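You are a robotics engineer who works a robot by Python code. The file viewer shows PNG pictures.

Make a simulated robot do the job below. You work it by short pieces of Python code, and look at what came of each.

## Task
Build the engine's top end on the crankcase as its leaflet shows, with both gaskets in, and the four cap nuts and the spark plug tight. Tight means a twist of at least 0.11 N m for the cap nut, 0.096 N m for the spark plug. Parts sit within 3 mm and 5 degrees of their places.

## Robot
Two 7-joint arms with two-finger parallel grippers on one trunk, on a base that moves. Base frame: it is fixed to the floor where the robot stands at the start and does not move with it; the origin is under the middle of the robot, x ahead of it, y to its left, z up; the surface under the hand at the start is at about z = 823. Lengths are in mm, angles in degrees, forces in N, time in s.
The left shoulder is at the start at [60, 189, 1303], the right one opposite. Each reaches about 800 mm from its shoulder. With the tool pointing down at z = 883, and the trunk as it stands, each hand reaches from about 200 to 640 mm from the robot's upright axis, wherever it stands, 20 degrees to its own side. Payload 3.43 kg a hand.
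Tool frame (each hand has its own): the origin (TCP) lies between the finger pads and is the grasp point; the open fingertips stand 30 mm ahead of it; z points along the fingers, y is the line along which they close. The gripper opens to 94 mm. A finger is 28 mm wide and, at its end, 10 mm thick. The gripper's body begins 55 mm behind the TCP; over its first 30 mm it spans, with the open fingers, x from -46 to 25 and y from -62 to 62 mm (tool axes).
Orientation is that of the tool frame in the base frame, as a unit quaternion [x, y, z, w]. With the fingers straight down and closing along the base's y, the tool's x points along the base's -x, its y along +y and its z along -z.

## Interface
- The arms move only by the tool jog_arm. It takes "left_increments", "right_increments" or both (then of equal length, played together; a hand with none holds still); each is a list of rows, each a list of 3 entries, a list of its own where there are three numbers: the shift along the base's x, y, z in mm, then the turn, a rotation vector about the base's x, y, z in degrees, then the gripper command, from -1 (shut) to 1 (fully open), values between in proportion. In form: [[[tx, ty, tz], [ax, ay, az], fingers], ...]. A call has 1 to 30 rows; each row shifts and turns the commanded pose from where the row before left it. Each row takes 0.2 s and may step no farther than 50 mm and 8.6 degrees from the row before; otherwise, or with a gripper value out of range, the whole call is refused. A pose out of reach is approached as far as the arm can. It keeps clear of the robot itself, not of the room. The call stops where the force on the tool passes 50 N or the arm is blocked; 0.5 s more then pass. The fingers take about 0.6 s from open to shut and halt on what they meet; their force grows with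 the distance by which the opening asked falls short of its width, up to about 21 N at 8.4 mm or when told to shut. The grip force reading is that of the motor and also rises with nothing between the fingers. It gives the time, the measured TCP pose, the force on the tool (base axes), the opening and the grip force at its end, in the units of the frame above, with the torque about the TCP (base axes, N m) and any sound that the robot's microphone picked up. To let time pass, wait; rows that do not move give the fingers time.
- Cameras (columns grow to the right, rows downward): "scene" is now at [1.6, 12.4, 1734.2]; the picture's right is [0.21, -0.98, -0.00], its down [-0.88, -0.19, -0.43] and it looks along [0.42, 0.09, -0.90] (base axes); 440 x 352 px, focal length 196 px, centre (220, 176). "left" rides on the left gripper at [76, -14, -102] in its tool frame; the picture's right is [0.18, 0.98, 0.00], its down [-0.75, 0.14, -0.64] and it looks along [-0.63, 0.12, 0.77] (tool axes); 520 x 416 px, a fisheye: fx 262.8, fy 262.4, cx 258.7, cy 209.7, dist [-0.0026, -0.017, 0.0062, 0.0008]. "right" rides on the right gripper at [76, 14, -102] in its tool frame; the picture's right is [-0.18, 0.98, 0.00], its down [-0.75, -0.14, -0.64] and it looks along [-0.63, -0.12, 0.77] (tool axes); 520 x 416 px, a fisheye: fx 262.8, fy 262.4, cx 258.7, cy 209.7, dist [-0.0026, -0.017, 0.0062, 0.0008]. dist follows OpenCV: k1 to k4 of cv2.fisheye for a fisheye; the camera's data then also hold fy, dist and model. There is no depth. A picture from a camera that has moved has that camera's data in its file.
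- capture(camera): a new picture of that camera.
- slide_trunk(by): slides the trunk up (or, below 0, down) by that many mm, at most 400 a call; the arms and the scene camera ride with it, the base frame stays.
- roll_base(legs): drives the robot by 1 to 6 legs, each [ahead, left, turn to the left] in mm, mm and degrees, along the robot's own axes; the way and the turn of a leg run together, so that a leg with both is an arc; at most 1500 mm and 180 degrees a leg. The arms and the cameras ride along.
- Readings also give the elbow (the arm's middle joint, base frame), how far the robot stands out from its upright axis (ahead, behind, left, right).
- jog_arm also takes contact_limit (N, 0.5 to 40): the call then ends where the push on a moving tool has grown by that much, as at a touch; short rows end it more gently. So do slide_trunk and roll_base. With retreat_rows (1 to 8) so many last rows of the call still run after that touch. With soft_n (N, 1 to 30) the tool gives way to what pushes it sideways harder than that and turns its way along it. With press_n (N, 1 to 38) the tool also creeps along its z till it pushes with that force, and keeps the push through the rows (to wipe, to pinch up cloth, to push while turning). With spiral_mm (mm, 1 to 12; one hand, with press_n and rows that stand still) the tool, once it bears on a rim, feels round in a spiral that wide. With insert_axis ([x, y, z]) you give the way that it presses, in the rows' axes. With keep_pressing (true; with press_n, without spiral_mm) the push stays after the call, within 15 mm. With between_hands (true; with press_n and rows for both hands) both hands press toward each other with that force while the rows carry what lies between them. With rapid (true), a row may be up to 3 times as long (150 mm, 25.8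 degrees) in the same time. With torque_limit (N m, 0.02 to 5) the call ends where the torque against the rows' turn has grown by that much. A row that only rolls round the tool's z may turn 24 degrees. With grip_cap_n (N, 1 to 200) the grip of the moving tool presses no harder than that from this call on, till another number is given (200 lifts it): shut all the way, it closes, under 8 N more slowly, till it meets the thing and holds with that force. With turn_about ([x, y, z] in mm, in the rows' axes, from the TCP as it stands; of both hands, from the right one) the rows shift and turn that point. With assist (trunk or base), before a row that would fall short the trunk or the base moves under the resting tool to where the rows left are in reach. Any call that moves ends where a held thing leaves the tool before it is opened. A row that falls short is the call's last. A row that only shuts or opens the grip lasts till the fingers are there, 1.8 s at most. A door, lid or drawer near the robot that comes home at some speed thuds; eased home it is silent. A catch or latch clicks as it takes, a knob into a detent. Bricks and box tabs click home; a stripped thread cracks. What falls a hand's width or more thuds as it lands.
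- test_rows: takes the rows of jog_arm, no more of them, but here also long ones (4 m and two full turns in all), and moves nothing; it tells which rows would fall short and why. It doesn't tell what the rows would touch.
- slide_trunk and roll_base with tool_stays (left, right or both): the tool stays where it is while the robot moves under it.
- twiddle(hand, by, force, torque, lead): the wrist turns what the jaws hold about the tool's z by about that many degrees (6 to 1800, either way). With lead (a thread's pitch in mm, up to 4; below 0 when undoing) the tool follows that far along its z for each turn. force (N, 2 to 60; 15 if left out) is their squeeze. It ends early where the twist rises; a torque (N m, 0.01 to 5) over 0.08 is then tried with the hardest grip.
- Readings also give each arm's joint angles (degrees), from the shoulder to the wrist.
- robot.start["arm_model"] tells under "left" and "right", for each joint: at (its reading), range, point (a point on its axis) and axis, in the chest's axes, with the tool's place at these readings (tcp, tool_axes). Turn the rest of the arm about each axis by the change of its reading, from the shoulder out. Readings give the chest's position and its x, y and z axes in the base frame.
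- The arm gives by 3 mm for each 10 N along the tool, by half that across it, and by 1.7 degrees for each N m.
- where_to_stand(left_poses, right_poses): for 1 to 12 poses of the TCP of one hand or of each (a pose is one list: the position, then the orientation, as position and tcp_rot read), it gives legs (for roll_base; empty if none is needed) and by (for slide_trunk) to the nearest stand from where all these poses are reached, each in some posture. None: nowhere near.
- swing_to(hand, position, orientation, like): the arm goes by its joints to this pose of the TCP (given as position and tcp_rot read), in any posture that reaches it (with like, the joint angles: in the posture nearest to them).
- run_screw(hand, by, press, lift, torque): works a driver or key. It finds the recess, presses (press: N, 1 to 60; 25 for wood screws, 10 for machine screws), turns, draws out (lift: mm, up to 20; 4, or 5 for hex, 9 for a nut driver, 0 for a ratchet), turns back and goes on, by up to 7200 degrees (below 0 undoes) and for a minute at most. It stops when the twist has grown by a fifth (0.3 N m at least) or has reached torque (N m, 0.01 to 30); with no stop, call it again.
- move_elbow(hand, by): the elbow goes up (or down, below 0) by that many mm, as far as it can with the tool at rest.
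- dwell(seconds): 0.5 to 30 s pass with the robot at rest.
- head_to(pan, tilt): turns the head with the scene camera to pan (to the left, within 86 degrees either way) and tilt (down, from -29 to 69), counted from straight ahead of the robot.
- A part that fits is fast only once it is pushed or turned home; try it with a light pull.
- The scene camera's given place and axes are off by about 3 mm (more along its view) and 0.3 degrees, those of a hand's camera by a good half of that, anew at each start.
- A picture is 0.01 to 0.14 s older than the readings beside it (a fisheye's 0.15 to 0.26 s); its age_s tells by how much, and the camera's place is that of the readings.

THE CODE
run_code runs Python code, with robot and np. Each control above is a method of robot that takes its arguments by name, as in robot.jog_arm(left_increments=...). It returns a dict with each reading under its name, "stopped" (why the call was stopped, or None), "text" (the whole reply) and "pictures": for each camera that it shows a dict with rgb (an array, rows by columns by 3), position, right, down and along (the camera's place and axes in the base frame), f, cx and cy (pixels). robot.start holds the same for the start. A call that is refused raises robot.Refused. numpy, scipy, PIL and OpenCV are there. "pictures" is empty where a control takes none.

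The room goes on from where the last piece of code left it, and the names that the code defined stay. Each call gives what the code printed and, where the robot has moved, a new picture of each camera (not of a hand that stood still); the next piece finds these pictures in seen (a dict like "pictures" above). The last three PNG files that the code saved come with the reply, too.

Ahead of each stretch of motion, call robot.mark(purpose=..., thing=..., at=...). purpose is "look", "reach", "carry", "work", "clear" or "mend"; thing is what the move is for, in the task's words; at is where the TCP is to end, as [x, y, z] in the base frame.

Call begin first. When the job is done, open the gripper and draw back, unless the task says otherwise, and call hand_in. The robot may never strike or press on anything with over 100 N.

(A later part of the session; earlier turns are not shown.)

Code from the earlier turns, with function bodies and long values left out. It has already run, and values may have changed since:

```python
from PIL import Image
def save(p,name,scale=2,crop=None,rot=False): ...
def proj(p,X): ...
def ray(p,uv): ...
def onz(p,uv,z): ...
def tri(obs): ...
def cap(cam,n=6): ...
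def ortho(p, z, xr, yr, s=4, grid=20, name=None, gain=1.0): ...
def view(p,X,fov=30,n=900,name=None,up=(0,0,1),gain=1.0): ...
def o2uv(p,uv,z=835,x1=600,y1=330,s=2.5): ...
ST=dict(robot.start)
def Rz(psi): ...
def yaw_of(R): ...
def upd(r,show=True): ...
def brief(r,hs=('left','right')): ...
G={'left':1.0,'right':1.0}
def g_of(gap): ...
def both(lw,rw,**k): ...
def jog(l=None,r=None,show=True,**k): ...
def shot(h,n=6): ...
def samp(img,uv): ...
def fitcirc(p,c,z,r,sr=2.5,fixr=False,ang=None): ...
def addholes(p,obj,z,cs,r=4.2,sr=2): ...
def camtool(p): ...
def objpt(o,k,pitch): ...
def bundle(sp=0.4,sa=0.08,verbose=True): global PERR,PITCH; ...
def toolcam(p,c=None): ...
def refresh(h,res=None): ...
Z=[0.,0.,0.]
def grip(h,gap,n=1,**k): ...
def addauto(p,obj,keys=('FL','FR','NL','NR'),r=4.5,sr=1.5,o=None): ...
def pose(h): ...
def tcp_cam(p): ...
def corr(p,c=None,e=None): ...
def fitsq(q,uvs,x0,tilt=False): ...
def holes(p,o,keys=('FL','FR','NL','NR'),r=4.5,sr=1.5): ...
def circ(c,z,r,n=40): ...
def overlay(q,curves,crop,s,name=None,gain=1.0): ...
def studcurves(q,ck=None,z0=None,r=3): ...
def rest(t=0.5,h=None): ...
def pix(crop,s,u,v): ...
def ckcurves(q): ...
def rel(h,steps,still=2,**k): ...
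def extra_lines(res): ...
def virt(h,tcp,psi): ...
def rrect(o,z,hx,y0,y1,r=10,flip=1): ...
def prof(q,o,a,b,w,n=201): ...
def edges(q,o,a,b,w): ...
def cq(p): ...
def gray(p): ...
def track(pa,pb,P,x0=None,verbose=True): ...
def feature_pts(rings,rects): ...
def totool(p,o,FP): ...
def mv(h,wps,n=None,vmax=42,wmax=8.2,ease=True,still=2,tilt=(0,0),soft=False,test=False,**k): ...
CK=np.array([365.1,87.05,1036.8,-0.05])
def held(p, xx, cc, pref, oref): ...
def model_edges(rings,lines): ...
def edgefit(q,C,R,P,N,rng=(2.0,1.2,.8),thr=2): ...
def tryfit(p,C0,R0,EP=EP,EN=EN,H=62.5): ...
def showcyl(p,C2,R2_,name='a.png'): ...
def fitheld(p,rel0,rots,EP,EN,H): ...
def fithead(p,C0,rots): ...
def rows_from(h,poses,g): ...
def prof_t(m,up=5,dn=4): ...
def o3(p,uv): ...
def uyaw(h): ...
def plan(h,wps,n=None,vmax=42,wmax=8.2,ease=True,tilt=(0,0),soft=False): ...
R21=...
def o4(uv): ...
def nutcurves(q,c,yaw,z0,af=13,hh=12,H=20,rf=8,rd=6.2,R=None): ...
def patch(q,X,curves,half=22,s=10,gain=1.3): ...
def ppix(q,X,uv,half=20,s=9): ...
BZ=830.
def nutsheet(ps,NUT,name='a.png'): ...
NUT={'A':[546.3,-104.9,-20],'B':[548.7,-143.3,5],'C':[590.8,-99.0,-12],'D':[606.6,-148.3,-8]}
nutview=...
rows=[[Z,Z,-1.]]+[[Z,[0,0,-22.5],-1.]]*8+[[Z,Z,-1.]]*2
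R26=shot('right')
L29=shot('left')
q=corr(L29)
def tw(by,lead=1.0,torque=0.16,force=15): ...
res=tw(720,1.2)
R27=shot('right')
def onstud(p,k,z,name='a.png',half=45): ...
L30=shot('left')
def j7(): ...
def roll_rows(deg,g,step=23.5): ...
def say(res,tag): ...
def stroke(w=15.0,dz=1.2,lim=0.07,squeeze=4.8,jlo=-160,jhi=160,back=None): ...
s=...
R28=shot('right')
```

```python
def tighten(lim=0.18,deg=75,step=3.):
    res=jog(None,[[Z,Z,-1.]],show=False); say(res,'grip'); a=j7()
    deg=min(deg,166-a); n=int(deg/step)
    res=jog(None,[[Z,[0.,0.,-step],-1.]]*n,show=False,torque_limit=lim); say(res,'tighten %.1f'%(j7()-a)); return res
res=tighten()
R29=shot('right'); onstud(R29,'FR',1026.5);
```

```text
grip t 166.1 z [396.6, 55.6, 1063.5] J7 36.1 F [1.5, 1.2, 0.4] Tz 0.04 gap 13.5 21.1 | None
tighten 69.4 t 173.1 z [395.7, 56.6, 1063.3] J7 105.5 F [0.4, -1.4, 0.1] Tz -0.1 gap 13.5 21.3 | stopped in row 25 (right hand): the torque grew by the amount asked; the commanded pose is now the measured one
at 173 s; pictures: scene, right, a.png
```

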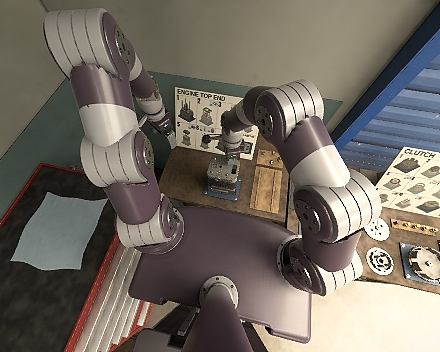

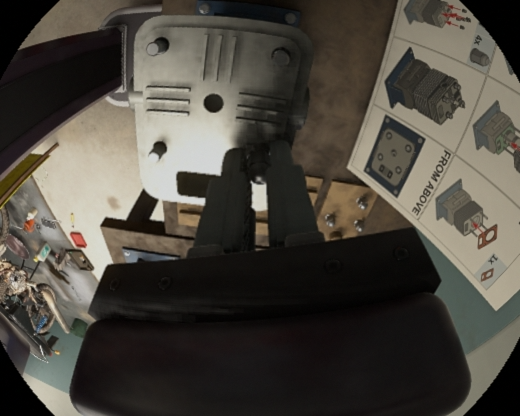

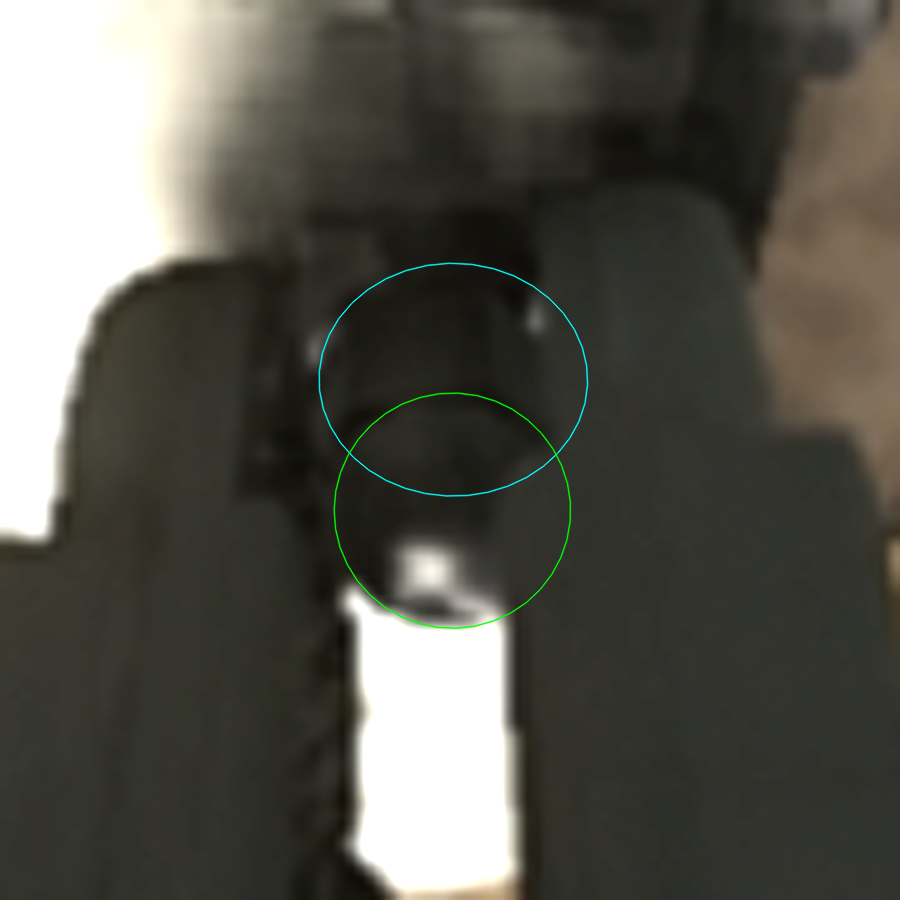

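```python
res=jog(None,[[Z,[0.,0.,-2.],-1.]]*2+[[Z,Z,-1.]],show=False); say(res,'check'); print(res['right_ft_torque'])
```

```text
check t 174.0 z [395.8, 56.6, 1063.3] J7 108.9 F [-1.9, -0.3, -0.2] Tz 0.16 gap 13.5 21.0 | None
[-0.02, 0.0, 0.16]
at 174 s; pictures: scene, right
```

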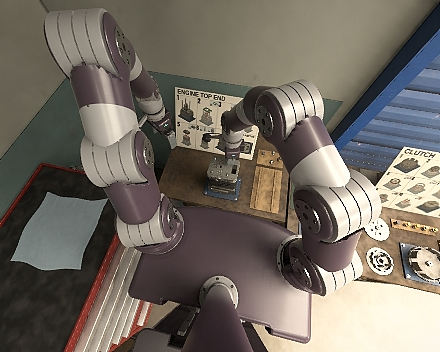

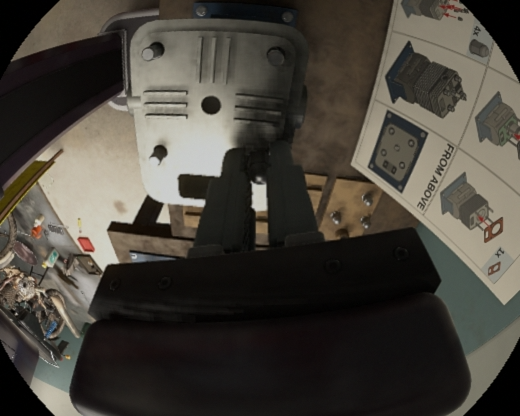

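```python
q=corr(R21); d=ray(q,[98,205]); 
A_=np.c_[d[:2]]; t_=((np.array([572,-186])-q['position'][:2])@d[:2])/(d[:2]@d[:2]); print('plug tip',(q['position']+d*t_).round(1))
def leave_to(n,psi,gap=24,z=889,w=15):
    p=pose('right')[0]; y=uyaw('right')
    rows0=[[Z,Z,g_of(w+9)]]; G['right']=g_of(w+9)
    mid=np.array([.55*p[0]+.45*n[0],.55*p[1]+.45*n[1],1085])
    rows=rows0+plan('right',[(p+[0,0,24],y,None),([p[0]+.2*(n[0]-p[0]),p[1]+.2*(n[1]-p[1]),1096],y+.3*(psi-y),None),([n[0]-25,n[1]+12,1010],y+.8*(psi-y),g_of(gap)),([n[0],n[1],z],psi,g_of(gap))],vmax=42)+[[Z,Z,g_of(gap)]]*2
    t=robot.test_rows(right_increments=rows)['text']; print(len(rows),t)
    if 'every row' not in t: raise SystemExit
    res=jog(None,rows,show=False); brief(res,('right',)); extra_lines(res); return res
robot.mark(purpose='reach',thing='cap nut',at=[548.7,-143.3,865])
leave_to(NUT['B'],65)
R30=shot('right'); print(tcp_cam(R30))
def nutcheck(p,k,name='a.png'):
    q=corr(p); n=NUT[k]; Image.fromarray(patch(q,[n[0],n[1],BZ+10],nutcurves(q,n,n[2],BZ,hh=13,H=21,rd=6.5),36,12)).save(name)
nutcheck(R30,'B')
L31=shot('left'); onstud(L31,'FR',1026.5,'b.png',30);
```

```text
plug tip [ 572.6 -184.9  896.3]
27 every row is in reach
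t 179.7 stopped: None
  right [548.8, -143.4, 886.7] yaw 64.8 lean [-0.29 -0.18] F [0.5, -0.2, 0.1] T [-0.04, -0.02, -0.05] gap 24.5 gf 0.1
[ 548.3342721  -143.94695516  887.63589714]
at 180 s; pictures: scene, right, a.png, b.png
```

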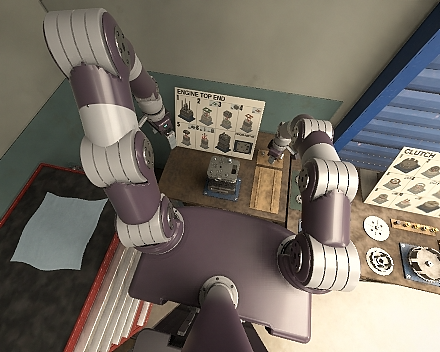

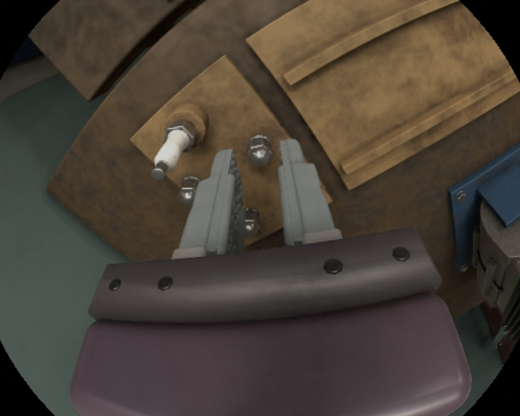

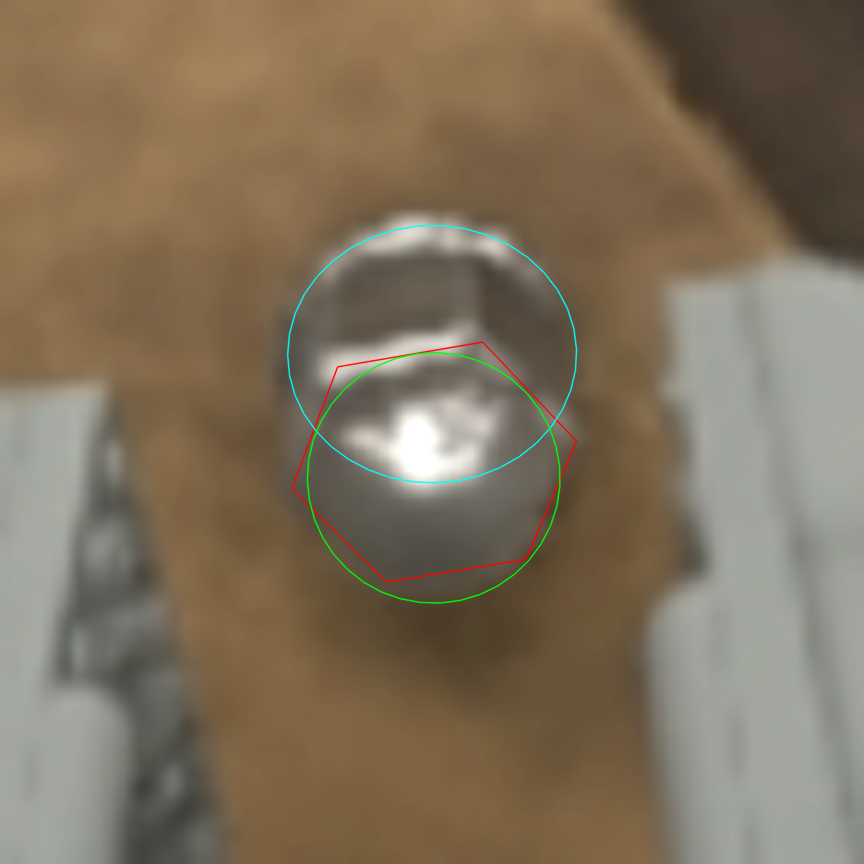

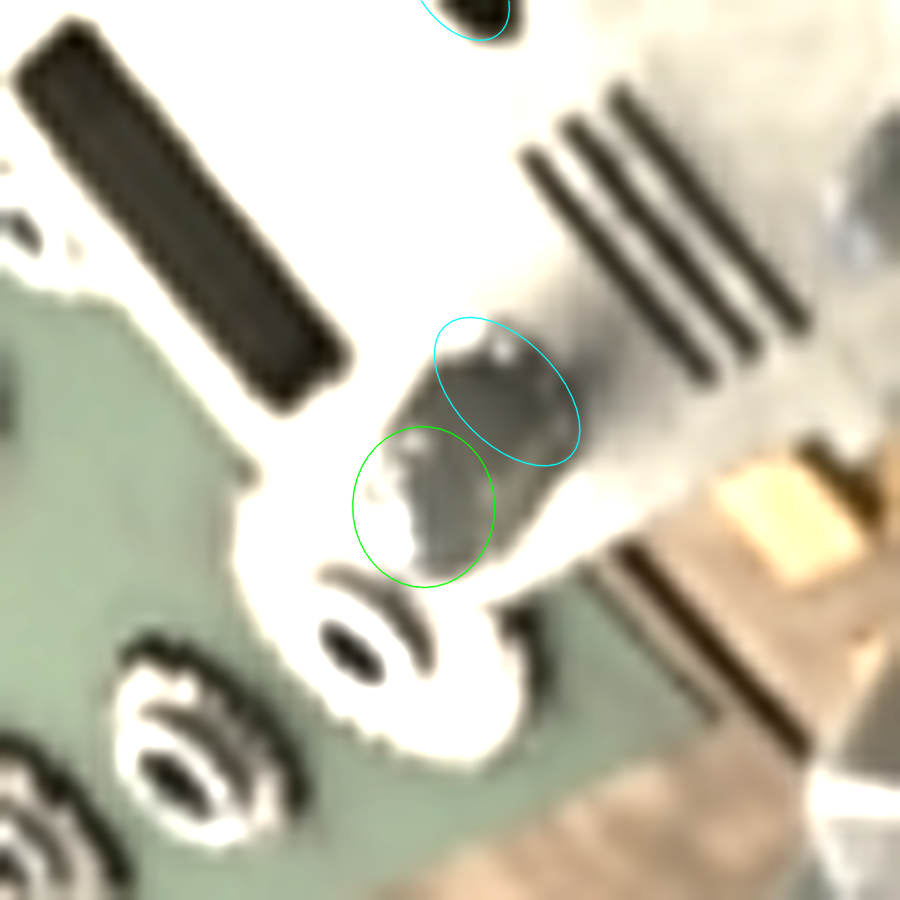

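```python
def pick(dxy,p,z=865.):
    dz=z-tcp_cam(p)[2]; f=np.array([.3,.35,.25,.1])
    res=rel('right',[(dxy[0]*a,dxy[1]*a,dz*b) for a,b in zip((.6,.4,0,0),f)],still=0)
    grip('right',None,n=2); return ST['right_finger_gap']
def carry_to(s,ztop=1083,j7t=-150,zsafe=1096):
    p=pose('right')[0]; y=uyaw('right'); psi=np.degrees(np.arctan2(s[1]+189,s[0]-60))-j7t
    mv('right',[(p+[0,0,38],y,None),([p[0]+.25*(s[0]-p[0]),p[1]+.2*(s[1]-p[1]),zsafe-55],y+.35*(psi-y),None),([p[0]+.7*(s[0]-p[0]),p[1]+.62*(s[1]-p[1]),zsafe+2],y+.7*(psi-y),None),([s[0],s[1],ztop],psi,None)],vmax=40,test=True)
    print(ST['right_joint angles'])
gap=pick((.6,0),R30)
if 12<gap<16.2:
    s=objpt(CK,'NL',PITCH); robot.mark(purpose='carry',thing='cap nut',at=[float(s[0]),float(s[1]),1068])
    carry_to(s)
    R31=shot('right'); print(tcp_cam(R31)); nutview(R31,half=90); print(fitcirc(corr(R31),CK,1026.5,5.3,2)[0].round(2))
```

```text
t 180.9 stopped: None
  right [550.5, -144.4, 864.6] yaw 64.8 lean [-0.35 -0.09] F [-0.6, -0.3, -0.2] T [-0.01, 0.01, 0.01] gap 24.5 gf 0.1
   cam-tcp [ 548.76 -145.22  866.23] meanF None
t 181.7 stopped: None
  right [550.6, -144.1, 864.6] yaw 64.8 lean [-0.48 -0.31] F [0.1, -0.6, 0.1] T [0.01, 0.01, 0.0] gap 13.4 gf 20.9
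t 187.2 stopped: None
  right [333.8, 118.3, 1083.1] yaw -162.1 lean [-0.55 -0.2 ] F [0.0, 0.6, -0.4] T [0.01, 0.03, 0.01] gap 13.4 gf 20.8
   cam-tcp [ 334.31  118.34 1084.97] rows 26 meanF [-0.09, 0.34, -0.29]
[-48.3, 27.3, 31.6, 85.7, 0.2, 35.6, -149.7]
[ 334.05600776  118.32178548 1084.03684026]
[365.25  87.41   5.34]
at 187 s; pictures: scene, right, a.png
```

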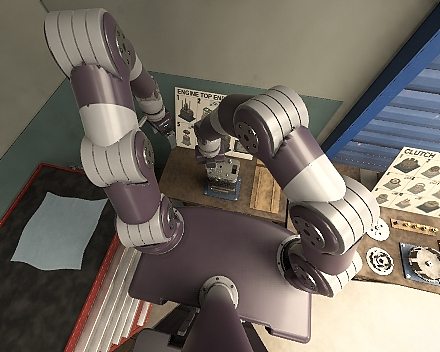

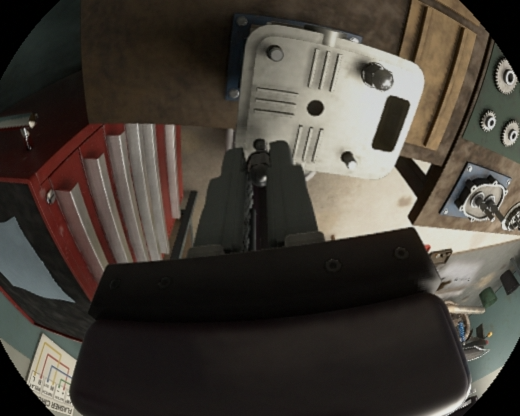

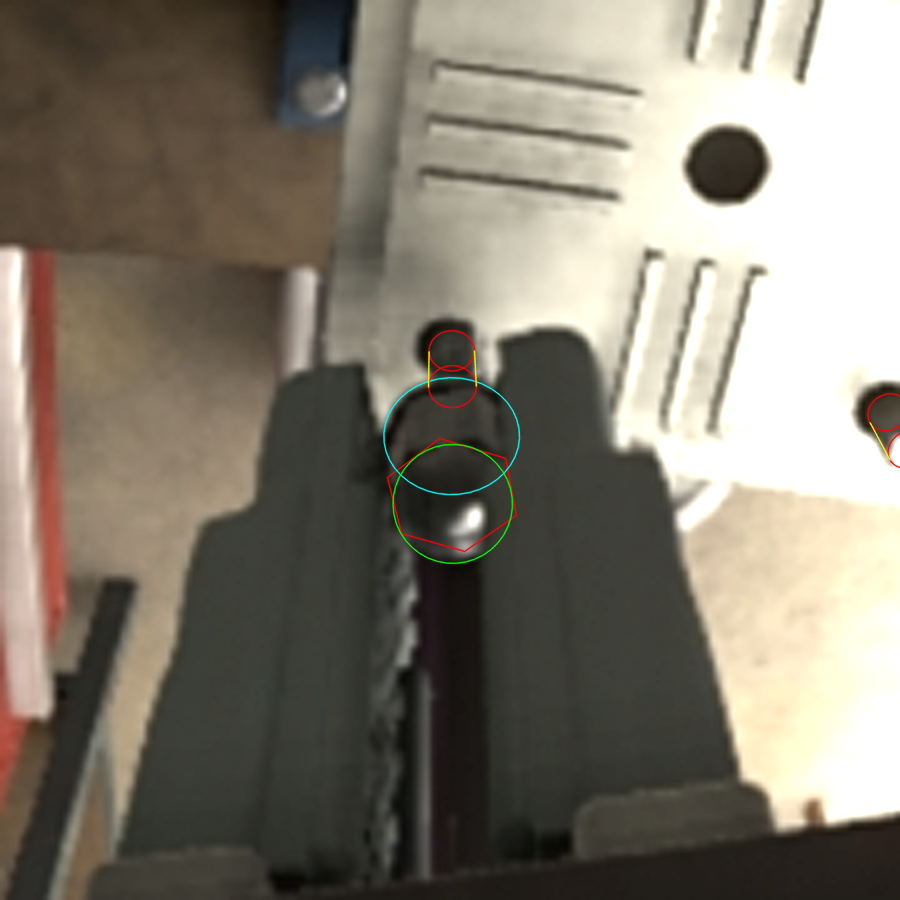

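```python
def seton(dx,dy,total,lean=None):
    z=np.degrees(pose('right')[1].as_matrix()[:2,2]); rot=[float(-z[1]*.35),float(z[0]*.35),0.]
    rows=[[[dx/2,dy/2,-3.],rot,-1.],[[dx/2,dy/2,-4.],rot,-1.]]; left=total-7
    while left>0.1:
        d=min(left,3. if left>12 else 2.); rows.append([[0.,0.,-d],Z,-1.]); left-=d
    res=jog(None,rows,show=False,contact_limit=4); say(res,'set'); print('   cam',refresh('right').round(2)); return res
def first_stroke(jhi=150):
    a=j7(); res=jog(None,roll_rows(-(jhi-a),-1.),show=False,press_n=4,torque_limit=0.1); say(res,'first %.0f'%(j7()-a)); return res
res=seton(.4,-.2,22)
z=pose('right')[0][2]
if res['stopped'] and z<1070.5:
    robot.mark(purpose='work',thing='cap nut',at=[334,118,1062])
    first_stroke()
R32=shot('right'); print(tcp_cam(R32)); onstud(R32,'NL',1031.5);
```

```text
set t 189.0 z [335.1, 117.9, 1069.3] J7 -150.1 F [2.3, 1.4, -1.5] Tz 0.04 gap 13.4 21.1 | stopped in row 7 (right hand): the force on the tool changed by as much as was asked; the commanded pose now lies on the row's line, as far along as the tool got
   cam [ 334.9   119.58 1069.31]
first 300 t 192.1 z [334.9, 118.7, 1066.7] J7 149.4 F [-0.4, 2.5, 1.5] Tz 0.0 gap 13.4 21.0 | None
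[ 334.82490766  119.3494124  1067.35756872]
at 192 s; pictures: scene, right, a.png
```

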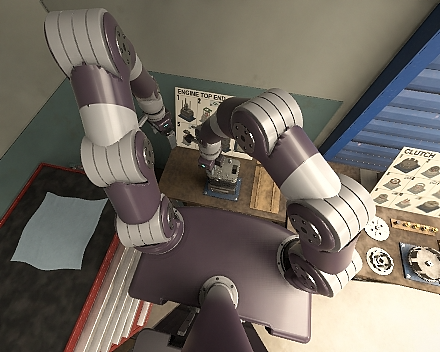

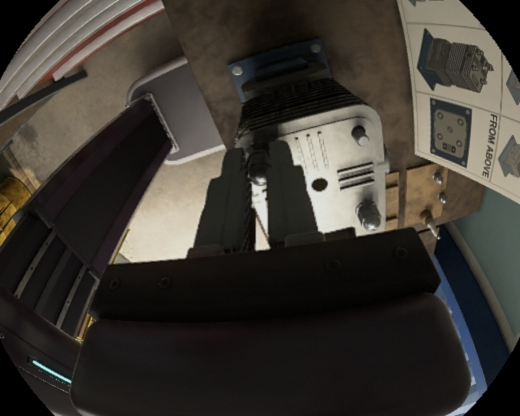

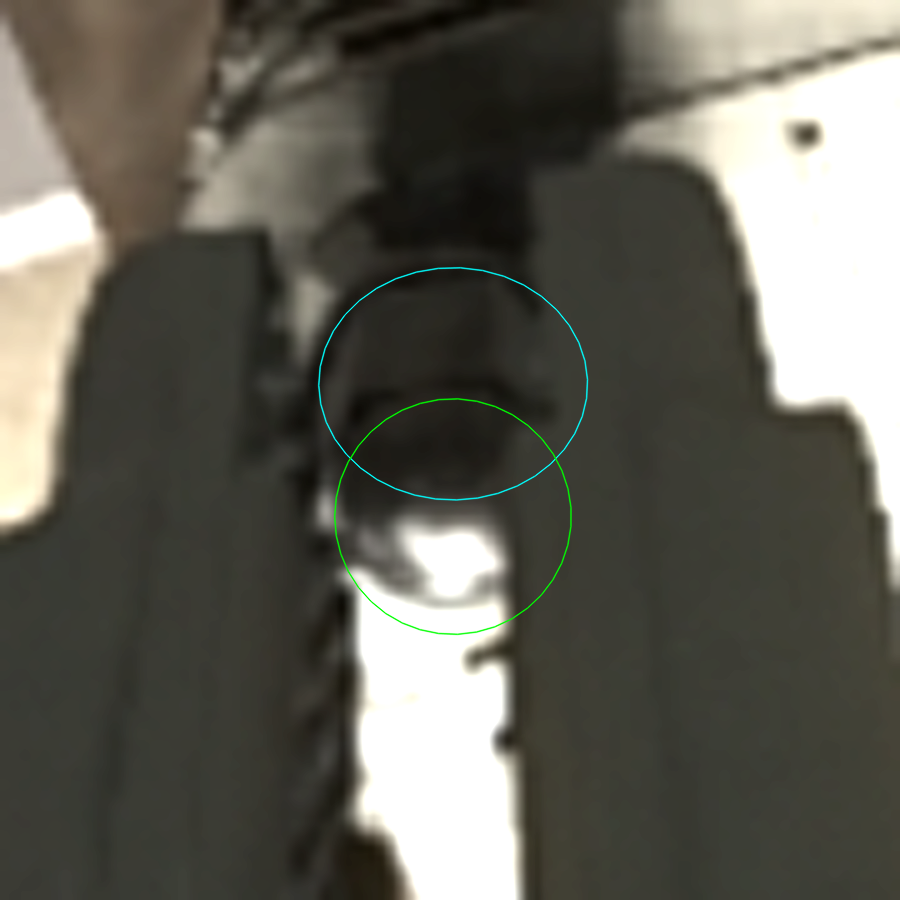

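```python
def stroke(w=13.4,dz=1.2,lim=0.07,squeeze=4.8,back=300,jhi=150,turn=True):
    go,gc=g_of(w+10),g_of(w-squeeze)
    rows=[[Z,Z,go]]+roll_rows(back,go)+[[[0.,0.,-dz/2],Z,go],[Z,Z,gc],[[0.,0.,-dz/2],Z,gc]]
    res=jog(None,rows,show=False); say(res,'back')
    if res['stopped']: raise SystemExit
    if not turn: return None
    a=j7(); res=jog(None,roll_rows(-(jhi-a),gc),show=False,torque_limit=lim); say(res,'turn %.0f'%(j7()-a))
    return res['stopped']
def rundown(nmax,**k):
    for i in range(nmax):
        s=stroke(**k)
        if s: return s
def finish(lim=0.17,w=13.4):
    if j7()>65: stroke(w=w,dz=0.4,back=120,turn=False)
    res=tighten(lim,deg=100,step=4.)
    if res['stopped']:
        res=jog(None,[[Z,[0.,0.,-2.],-1.]]*2+[[Z,Z,-1.]],show=False); say(res,'check')
    return res
s=rundown(4)
R33=shot('right'); print(tcp_cam(R33)); onstud(R33,'NL',1026.5);
```

```text
back t 196.6 z [335.4, 120.1, 1065.9] J7 -149.9 F [2.9, 0.4, 1.9] Tz 0.01 gap 13.8 12.9 | None
turn 299 t 200.4 z [334.0, 119.7, 1064.9] J7 149.4 F [-1.3, 2.9, 0.6] Tz 0.02 gap 13.8 12.7 | None
back t 204.7 z [335.0, 117.6, 1065.5] J7 -150.2 F [0.7, -0.4, 2.0] Tz 0.03 gap 13.8 13.3 | None
turn 300 t 207.7 z [334.9, 120.7, 1063.9] J7 149.3 F [-3.9, 3.4, -0.5] Tz 0.02 gap 13.8 13.4 | None
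back t 213.1 z [334.5, 118.3, 1064.8] J7 -150.1 F [-1.5, 0.2, 1.6] Tz -0.03 gap 13.8 12.5 | None
turn 300 t 216.5 z [334.4, 119.5, 1063.4] J7 149.5 F [-3.5, 3.1, 1.0] Tz -0.01 gap 13.8 12.1 | None
back t 221.6 z [335.1, 118.7, 1061.8] J7 -149.4 F [0.4, -3.9, 1.8] Tz -0.04 gap 13.8 12.1 | None
turn 175 t 224.0 z [332.4, 117.9, 1060.2] J7 25.6 F [-1.9, 0.1, -0.4] Tz 0.0 gap 13.8 12.4 | stopped in row 9 (right hand): the torque grew by the amount asked; the commanded pose is now the measured one
[ 332.4500657   118.0668826  1061.03723963]
at 224 s; pictures: scene, right, a.png
```

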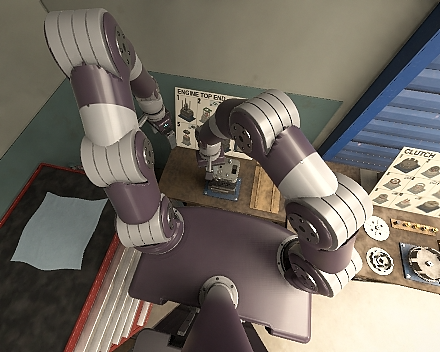

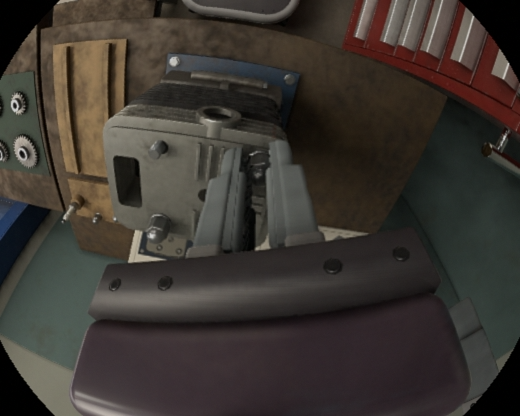

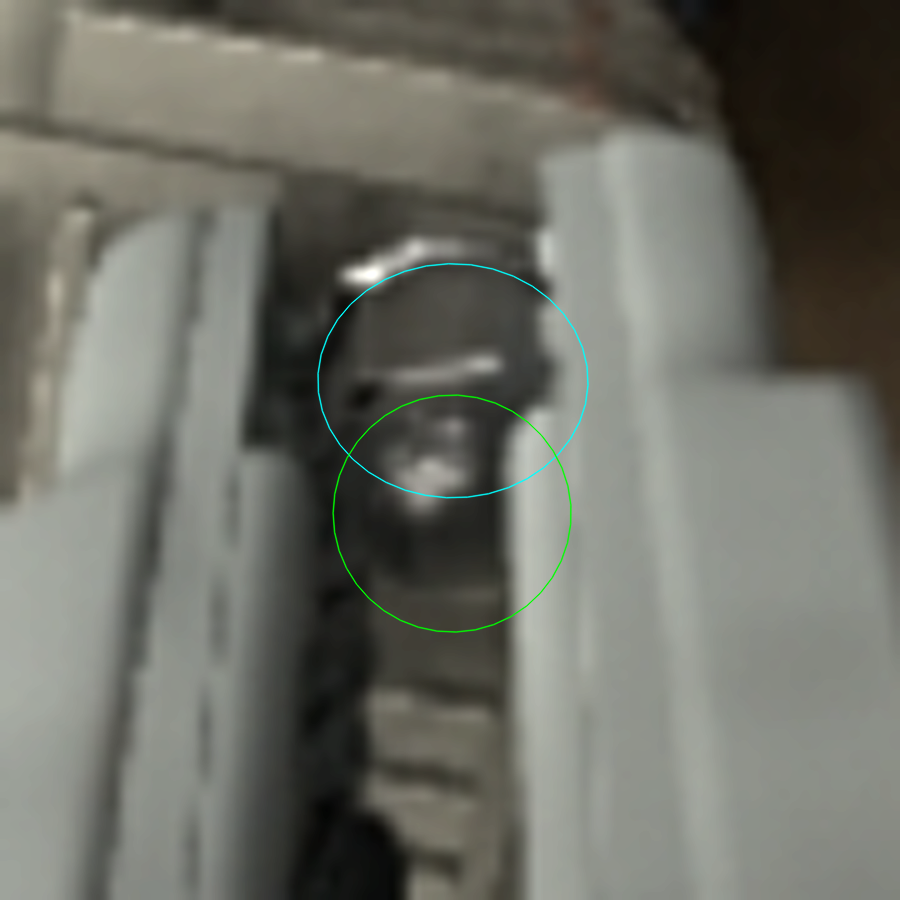

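```python
res=finish()
```

```text
grip t 224.3 z [332.4, 118.0, 1060.2] J7 25.5 F [-1.7, 0.3, 0.4] Tz -0.01 gap 13.0 21.3 | None
tighten 80.9 t 230.6 z [333.1, 118.8, 1060.6] J7 106.4 F [-1.9, 0.7, -0.3] Tz 0.0 gap 13.0 21.1 | stopped in row 22 (right hand): the torque grew by the amount asked; the commanded pose is now the measured one
check t 231.4 z [333.2, 118.8, 1060.6] J7 109.9 F [-1.6, -0.3, -1.0] Tz 0.19 gap 13.0 21.4 | None
at 231 s; pictures: scene, right
```

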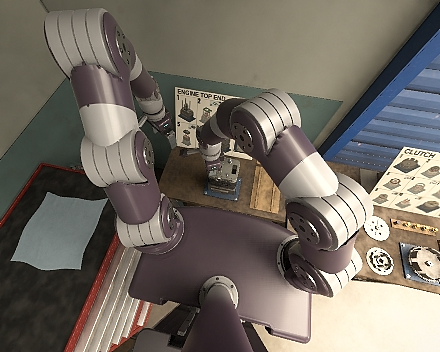

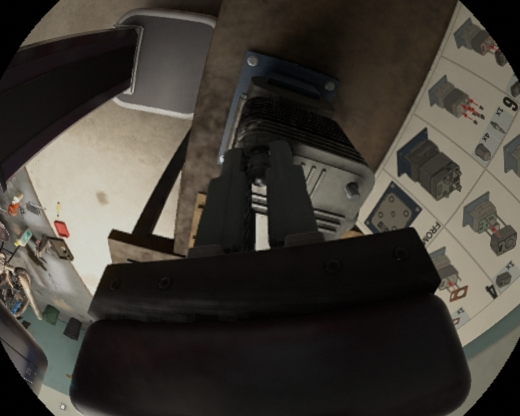

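```python
robot.mark(purpose='reach',thing='cap nut',at=[590.8,-99,865])
leave_to(NUT['C'],48,w=13.4)
R34=shot('right'); print(tcp_cam(R34)); nutcheck(R34,'C')
L32=shot('left'); q=corr(L32); overlay(q,[c for k in('FR','NL') for c in nutcurves(q,objpt(CK,k,PITCH),0,1026.5,hh=13,H=21,rd=6.5)[1:]],(0,120,130,250),7,'b.png',1.0);
```

```text
23 every row is in reach
t 237.2 stopped: None
  right [591.2, -97.5, 890.1] yaw 47.8 lean [-0.15  0.06] F [0.1, 0.2, 0.5] T [-0.01, -0.02, 0.02] gap 23.7 gf 0.1
[590.92756926 -97.60112415 890.69302112]
at 237 s; pictures: scene, right, a.png, b.png
```

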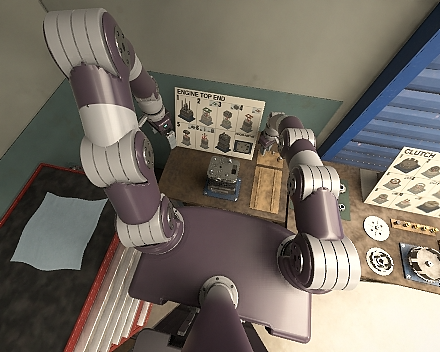

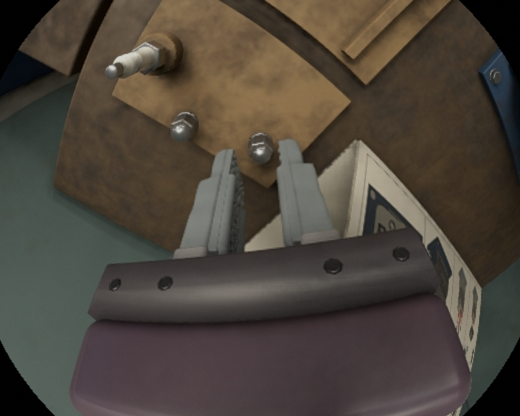

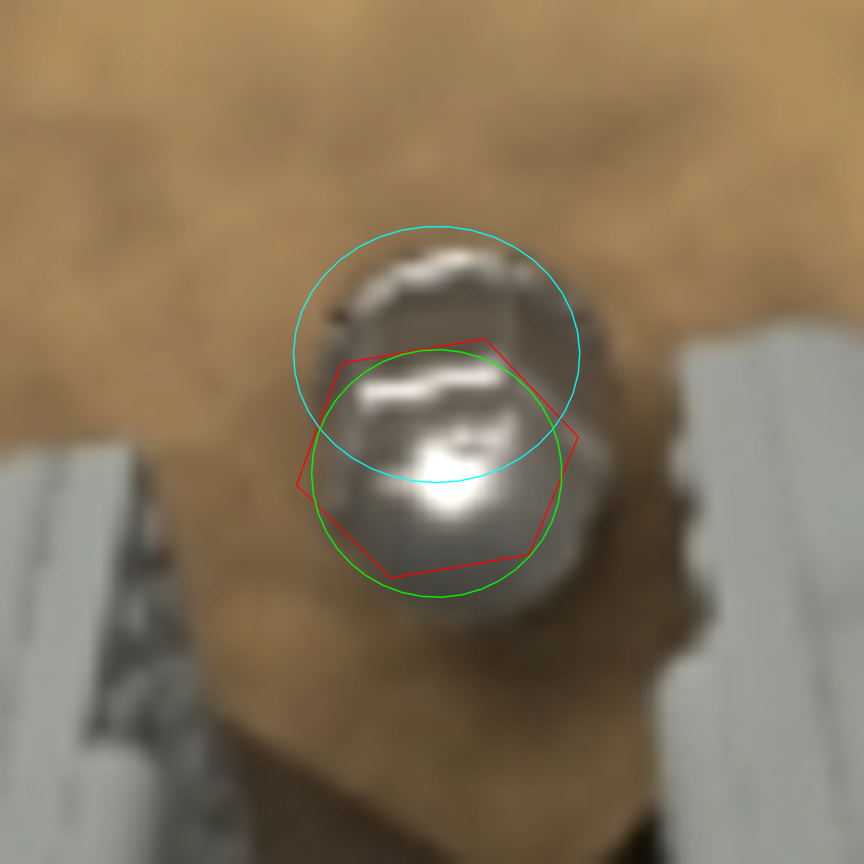

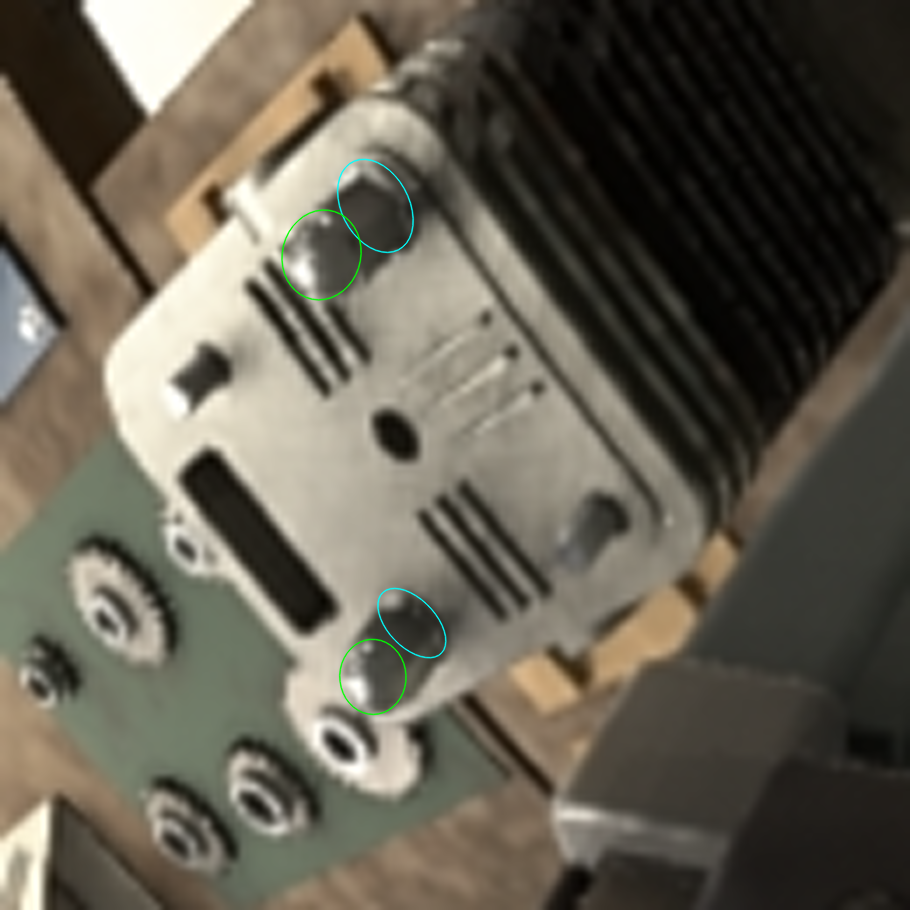

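```python
def nutfix(p,k,duv,s=12):
    q=corr(p); n=NUT[k]; z=BZ+12; X=onz(q,proj(q,[n[0],n[1],z])+np.array(duv)/s,z); d=X[:2]-tcp_cam(p)[:2]; print(X.round(2),d.round(2)); return d
d=nutfix(R34,'C',(27,28))
gap=pick(d,R34)
if 12<gap<16.2:
    s=objpt(CK,'NR',PITCH); robot.mark(purpose='carry',thing='cap nut',at=[float(s[0]),float(s[1]),1068])
    carry_to(s,ztop=1086,zsafe=1098)
    R35=shot('right'); print(tcp_cam(R35)); nutview(R35,half=90); print(fitcirc(corr(R35),CK,1026.5,5.3,2)[0].round(2))
```

```text
[591.28 -96.84 842.  ] [0.35 0.76]
t 238.4 stopped: None
  right [592.4, -96.9, 864.2] yaw 47.8 lean [-0.41  0.07] F [-0.7, 0.9, 0.0] T [0.0, -0.01, -0.01] gap 23.7 gf 0.1
   cam-tcp [591.7  -97.58 865.12] meanF None
t 239.1 stopped: None
  right [592.1, -96.6, 863.9] yaw 47.9 lean [-0.41  0.07] F [0.1, -0.3, -0.1] T [-0.01, 0.02, -0.02] gap 13.2 gf 21.1
t 244.6 stopped: None
  right [334.6, 55.6, 1085.1] yaw -168.2 lean [-0.11 -0.01] F [-0.1, 0.4, -0.1] T [0.02, 0.0, -0.01] gap 13.2 gf 20.7
   cam-tcp [ 334.84   55.91 1086.75] rows 27 meanF [-0.33, 0.07, -0.21]
[-41.6, 20.1, 35.6, 95.7, 0.4, 28.5, -150.5]
[ 334.72054321   55.75715171 1085.92711503]
[365.5   89.13   5.44]
at 245 s; pictures: scene, right, a.png
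```

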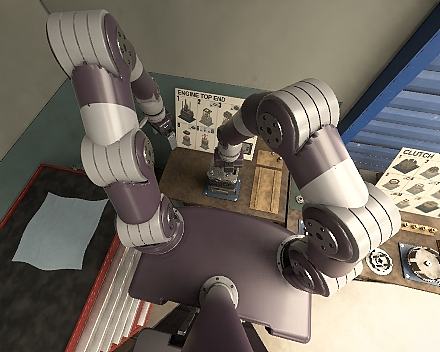

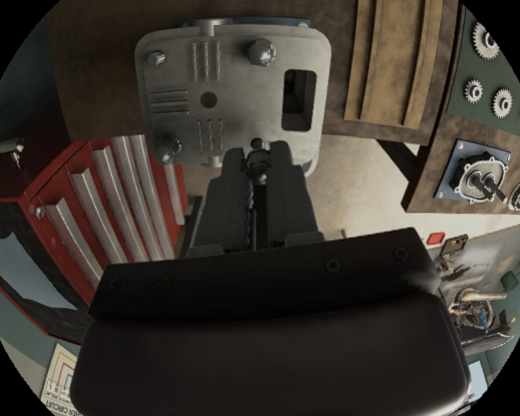

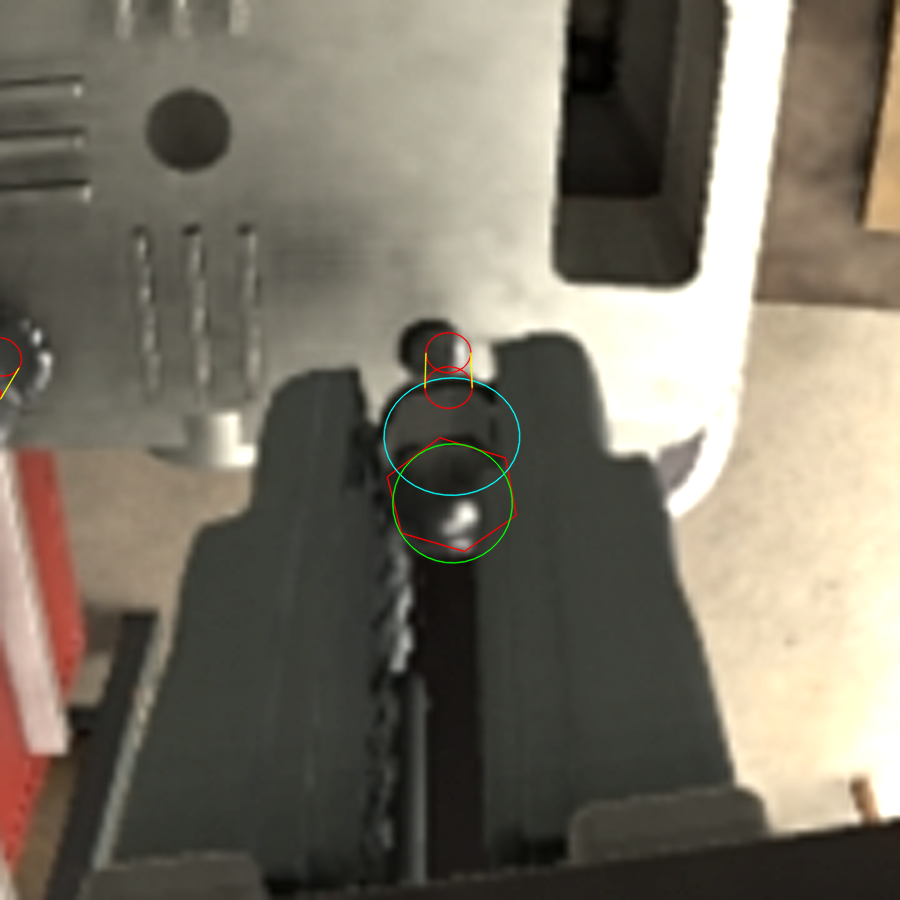

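```python
q=corr(R35)
Image.fromarray(np.hstack([patch(q,objpt(CK,k,PITCH)-[0,0,5],studcurves(q,z0=1026.5)+nutcurves(q,objpt(CK,'FR',PITCH),0,1026.5,hh=13,H=21,rd=6.5)[1:],18,12,1.4) for k in('NR','FL','FR')])).save('a.png')
print(fitcirc(q,objpt(CK,'FL',PITCH),CK[2],3,2)[0].round(2),objpt(CK,'FL',PITCH))
```

```text
[396.64 119.1    3.12] [ 396.11022216  118.00614629 1036.8       ]
at 245 s; pictures: a.png
```

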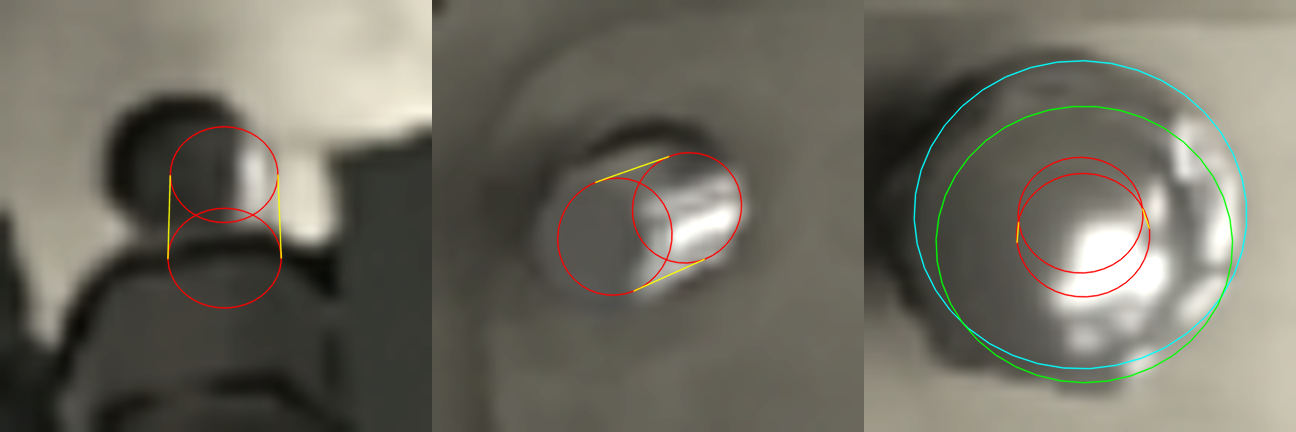

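```python
res=seton(-.1,1.4,24)
z=pose('right')[0][2]; print(z)
if res['stopped'] and z<1070.7:
    robot.mark(purpose='work',thing='cap nut',at=[334,56,1062])
    r1=first_stroke()
    if not r1['stopped'] and pose('right')[0][2]<1069:
        s=rundown(4)
R36=shot('right'); print(tcp_cam(R36)); onstud(R36,'NR',1026.5);
```

```text
set t 246.8 z [334.8, 57.1, 1067.5] J7 -150.5 F [-1.1, 1.3, -0.6] Tz 0.0 gap 13.2 21.5 | stopped in row 9 (right hand): the force on the tool changed by as much as was asked; the commanded pose now lies on the row's line, as far along as the tool got
   cam [ 335.12   55.2  1069.32]
1068.4106333552859
first 300 t 249.9 z [334.9, 57.1, 1066.3] J7 149.9 F [-1.7, -0.2, 3.5] Tz 0.01 gap 13.1 21.0 | None
back t 254.2 z [333.6, 55.3, 1064.3] J7 -150.2 F [-0.5, 1.5, 2.1] Tz 0.0 gap 13.7 13.3 | None
turn 301 t 257.6 z [334.0, 55.2, 1063.0] J7 150.5 F [-1.0, 0.2, 0.0] Tz -0.05 gap 13.6 13.1 | None
back t 261.9 z [335.0, 56.6, 1063.2] J7 -150.6 F [1.9, -0.2, 2.1] Tz 0.01 gap 13.7 13.3 | None
turn 302 t 264.9 z [334.9, 56.9, 1061.9] J7 151.0 F [-0.6, 3.0, -0.5] Tz -0.03 gap 13.6 13.3 | None
back t 269.1 z [335.2, 56.2, 1062.1] J7 -149.9 F [0.2, 3.7, -0.8] Tz -0.02 gap 13.7 13.4 | None
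turn 300 t 272.2 z [335.2, 57.9, 1060.0] J7 150.2 F [-2.0, 4.4, 0.6] Tz -0.02 gap 13.7 13.2 | None
back t 277.6 z [334.5, 56.3, 1060.3] J7 -149.4 F [1.3, 0.9, -0.3] Tz -0.02 gap 13.6 13.9 | None
turn 234 t 280.3 z [332.6, 57.4, 1060.4] J7 84.9 F [-0.6, 1.0, 0.3] Tz 0.0 gap 13.7 13.4 | stopped in row 12 (right hand): the torque grew by the amount asked; the commanded pose is now the measured one
[ 332.33105489   57.34378121 1060.62577975]
at 280 s; pictures: scene, right, a.png
```

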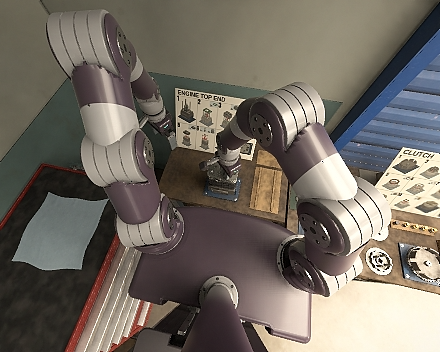

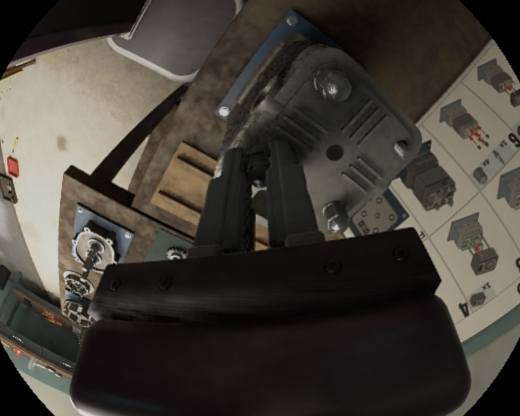

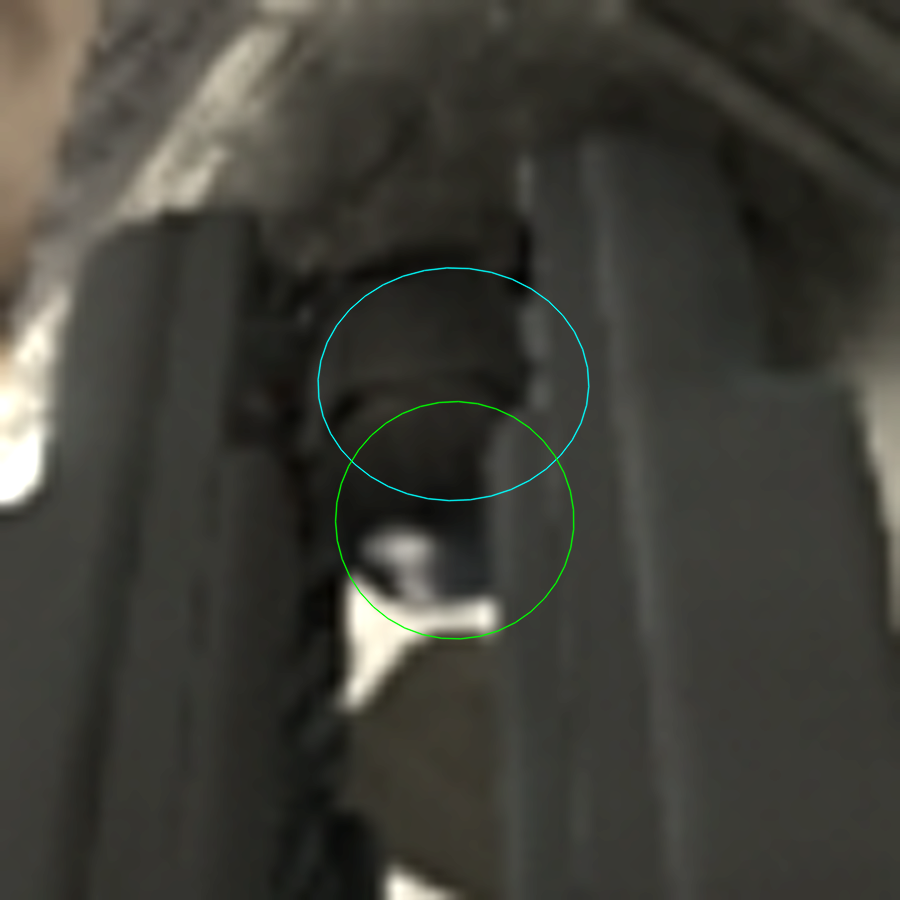

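```python
def finish(lim=0.17,w=13.4,jmax=100):
    if j7()>jmax: stroke(w=w,dz=0.,back=120,turn=False)
    res=tighten(lim,deg=100,step=4.)
    if res['stopped']:
        res=jog(None,[[Z,[0.,0.,-2.],-1.]]*2+[[Z,Z,-1.]],show=False); say(res,'check')
    return res
res=finish()
```

```text
grip t 281.0 z [332.6, 57.5, 1060.4] J7 84.9 F [-0.8, 0.8, 0.6] Tz -0.02 gap 13.6 13.1 | None
tighten 48.4 t 287.4 z [334.2, 58.3, 1059.9] J7 133.3 F [-1.4, 1.0, 1.1] Tz -0.04 gap 13.7 13.3 | stopped in row 13 (right hand): the torque grew by the amount asked; the commanded pose is now the measured one
check t 288.3 z [334.1, 58.2, 1059.9] J7 137.2 F [0.0, 0.1, 1.8] Tz 0.09 gap 13.7 13.5 | None
at 288 s; pictures: scene, right
```

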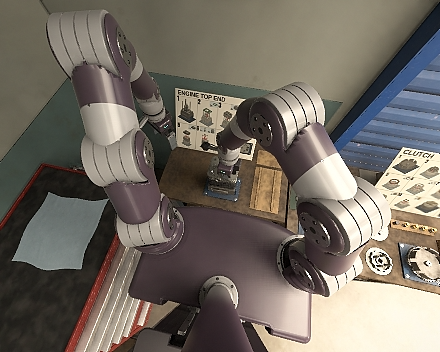

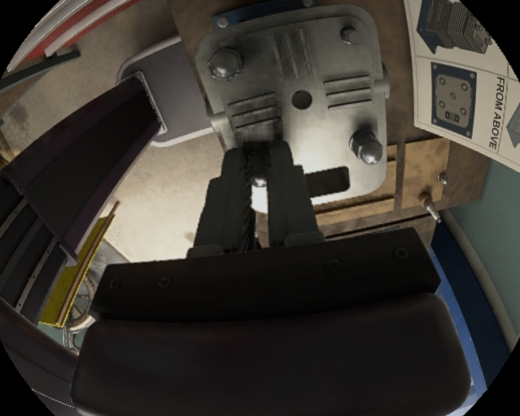

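```python
go=g_of(23.4)
res=jog(None,[[Z,Z,go],[[0.,0.,1.5],Z,go]]+roll_rows(120,go),show=False); say(res,'back')
res=jog(None,[[Z,Z,-1.]]*2,show=False,grip_cap_n=200); say(res,'grip')
if res['right_finger_force']>19:
    a=j7(); res=jog(None,[[Z,[0.,0.,-4.],-1.]]*22,show=False,torque_limit=0.17); say(res,'tighten %.1f'%(j7()-a))
    res=jog(None,[[Z,[0.,0.,-2.],-1.]]*2+[[Z,Z,-1.]],show=False); say(res,'check')
```

```text
back t 290.3 z [333.1, 56.8, 1060.5] J7 17.9 F [0.4, -0.3, -0.9] Tz 0.01 gap 23.5 0.1 | None
grip t 291.1 z [333.5, 56.6, 1060.9] J7 18.0 F [0.8, -3.0, -0.2] Tz 0.07 gap 13.6 21.4 | None
tighten 22.4 t 294.0 z [333.5, 56.5, 1060.7] J7 40.4 F [-0.3, -3.0, 0.9] Tz -0.01 gap 13.6 21.0 | stopped in row 7 (right hand): the torque grew by the amount asked; the commanded pose is now the measured one
check t 294.8 z [333.6, 56.5, 1060.7] J7 43.4 F [-1.1, -0.3, 2.8] Tz 0.27 gap 13.6 21.4 | None
at 295 s; pictures: scene, right
```

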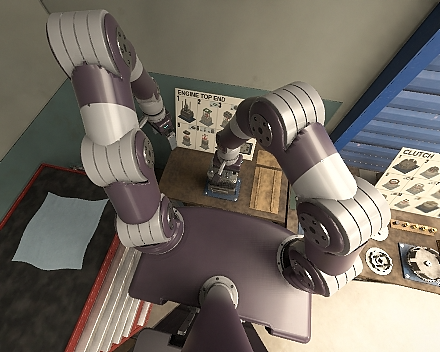

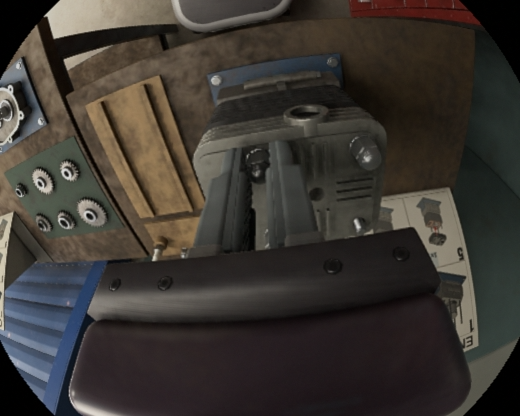

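```python
robot.mark(purpose='reach',thing='cap nut',at=[606.6,-148,865])
leave_to(NUT['D'],52,w=13.4)
R37=shot('right'); print(tcp_cam(R37)); nutcheck(R37,'D')
```

```text
19 every row is in reach
t 299.2 stopped: None
  right [608.1, -147.9, 888.2] yaw 51.3 lean [0. 0.] F [0.6, -0.6, -0.1] T [0.01, 0.01, -0.01] gap 23.9 gf 0.1
[ 608.10645458 -147.7021145   889.2       ]
at 299 s; pictures: scene, right, a.png
```

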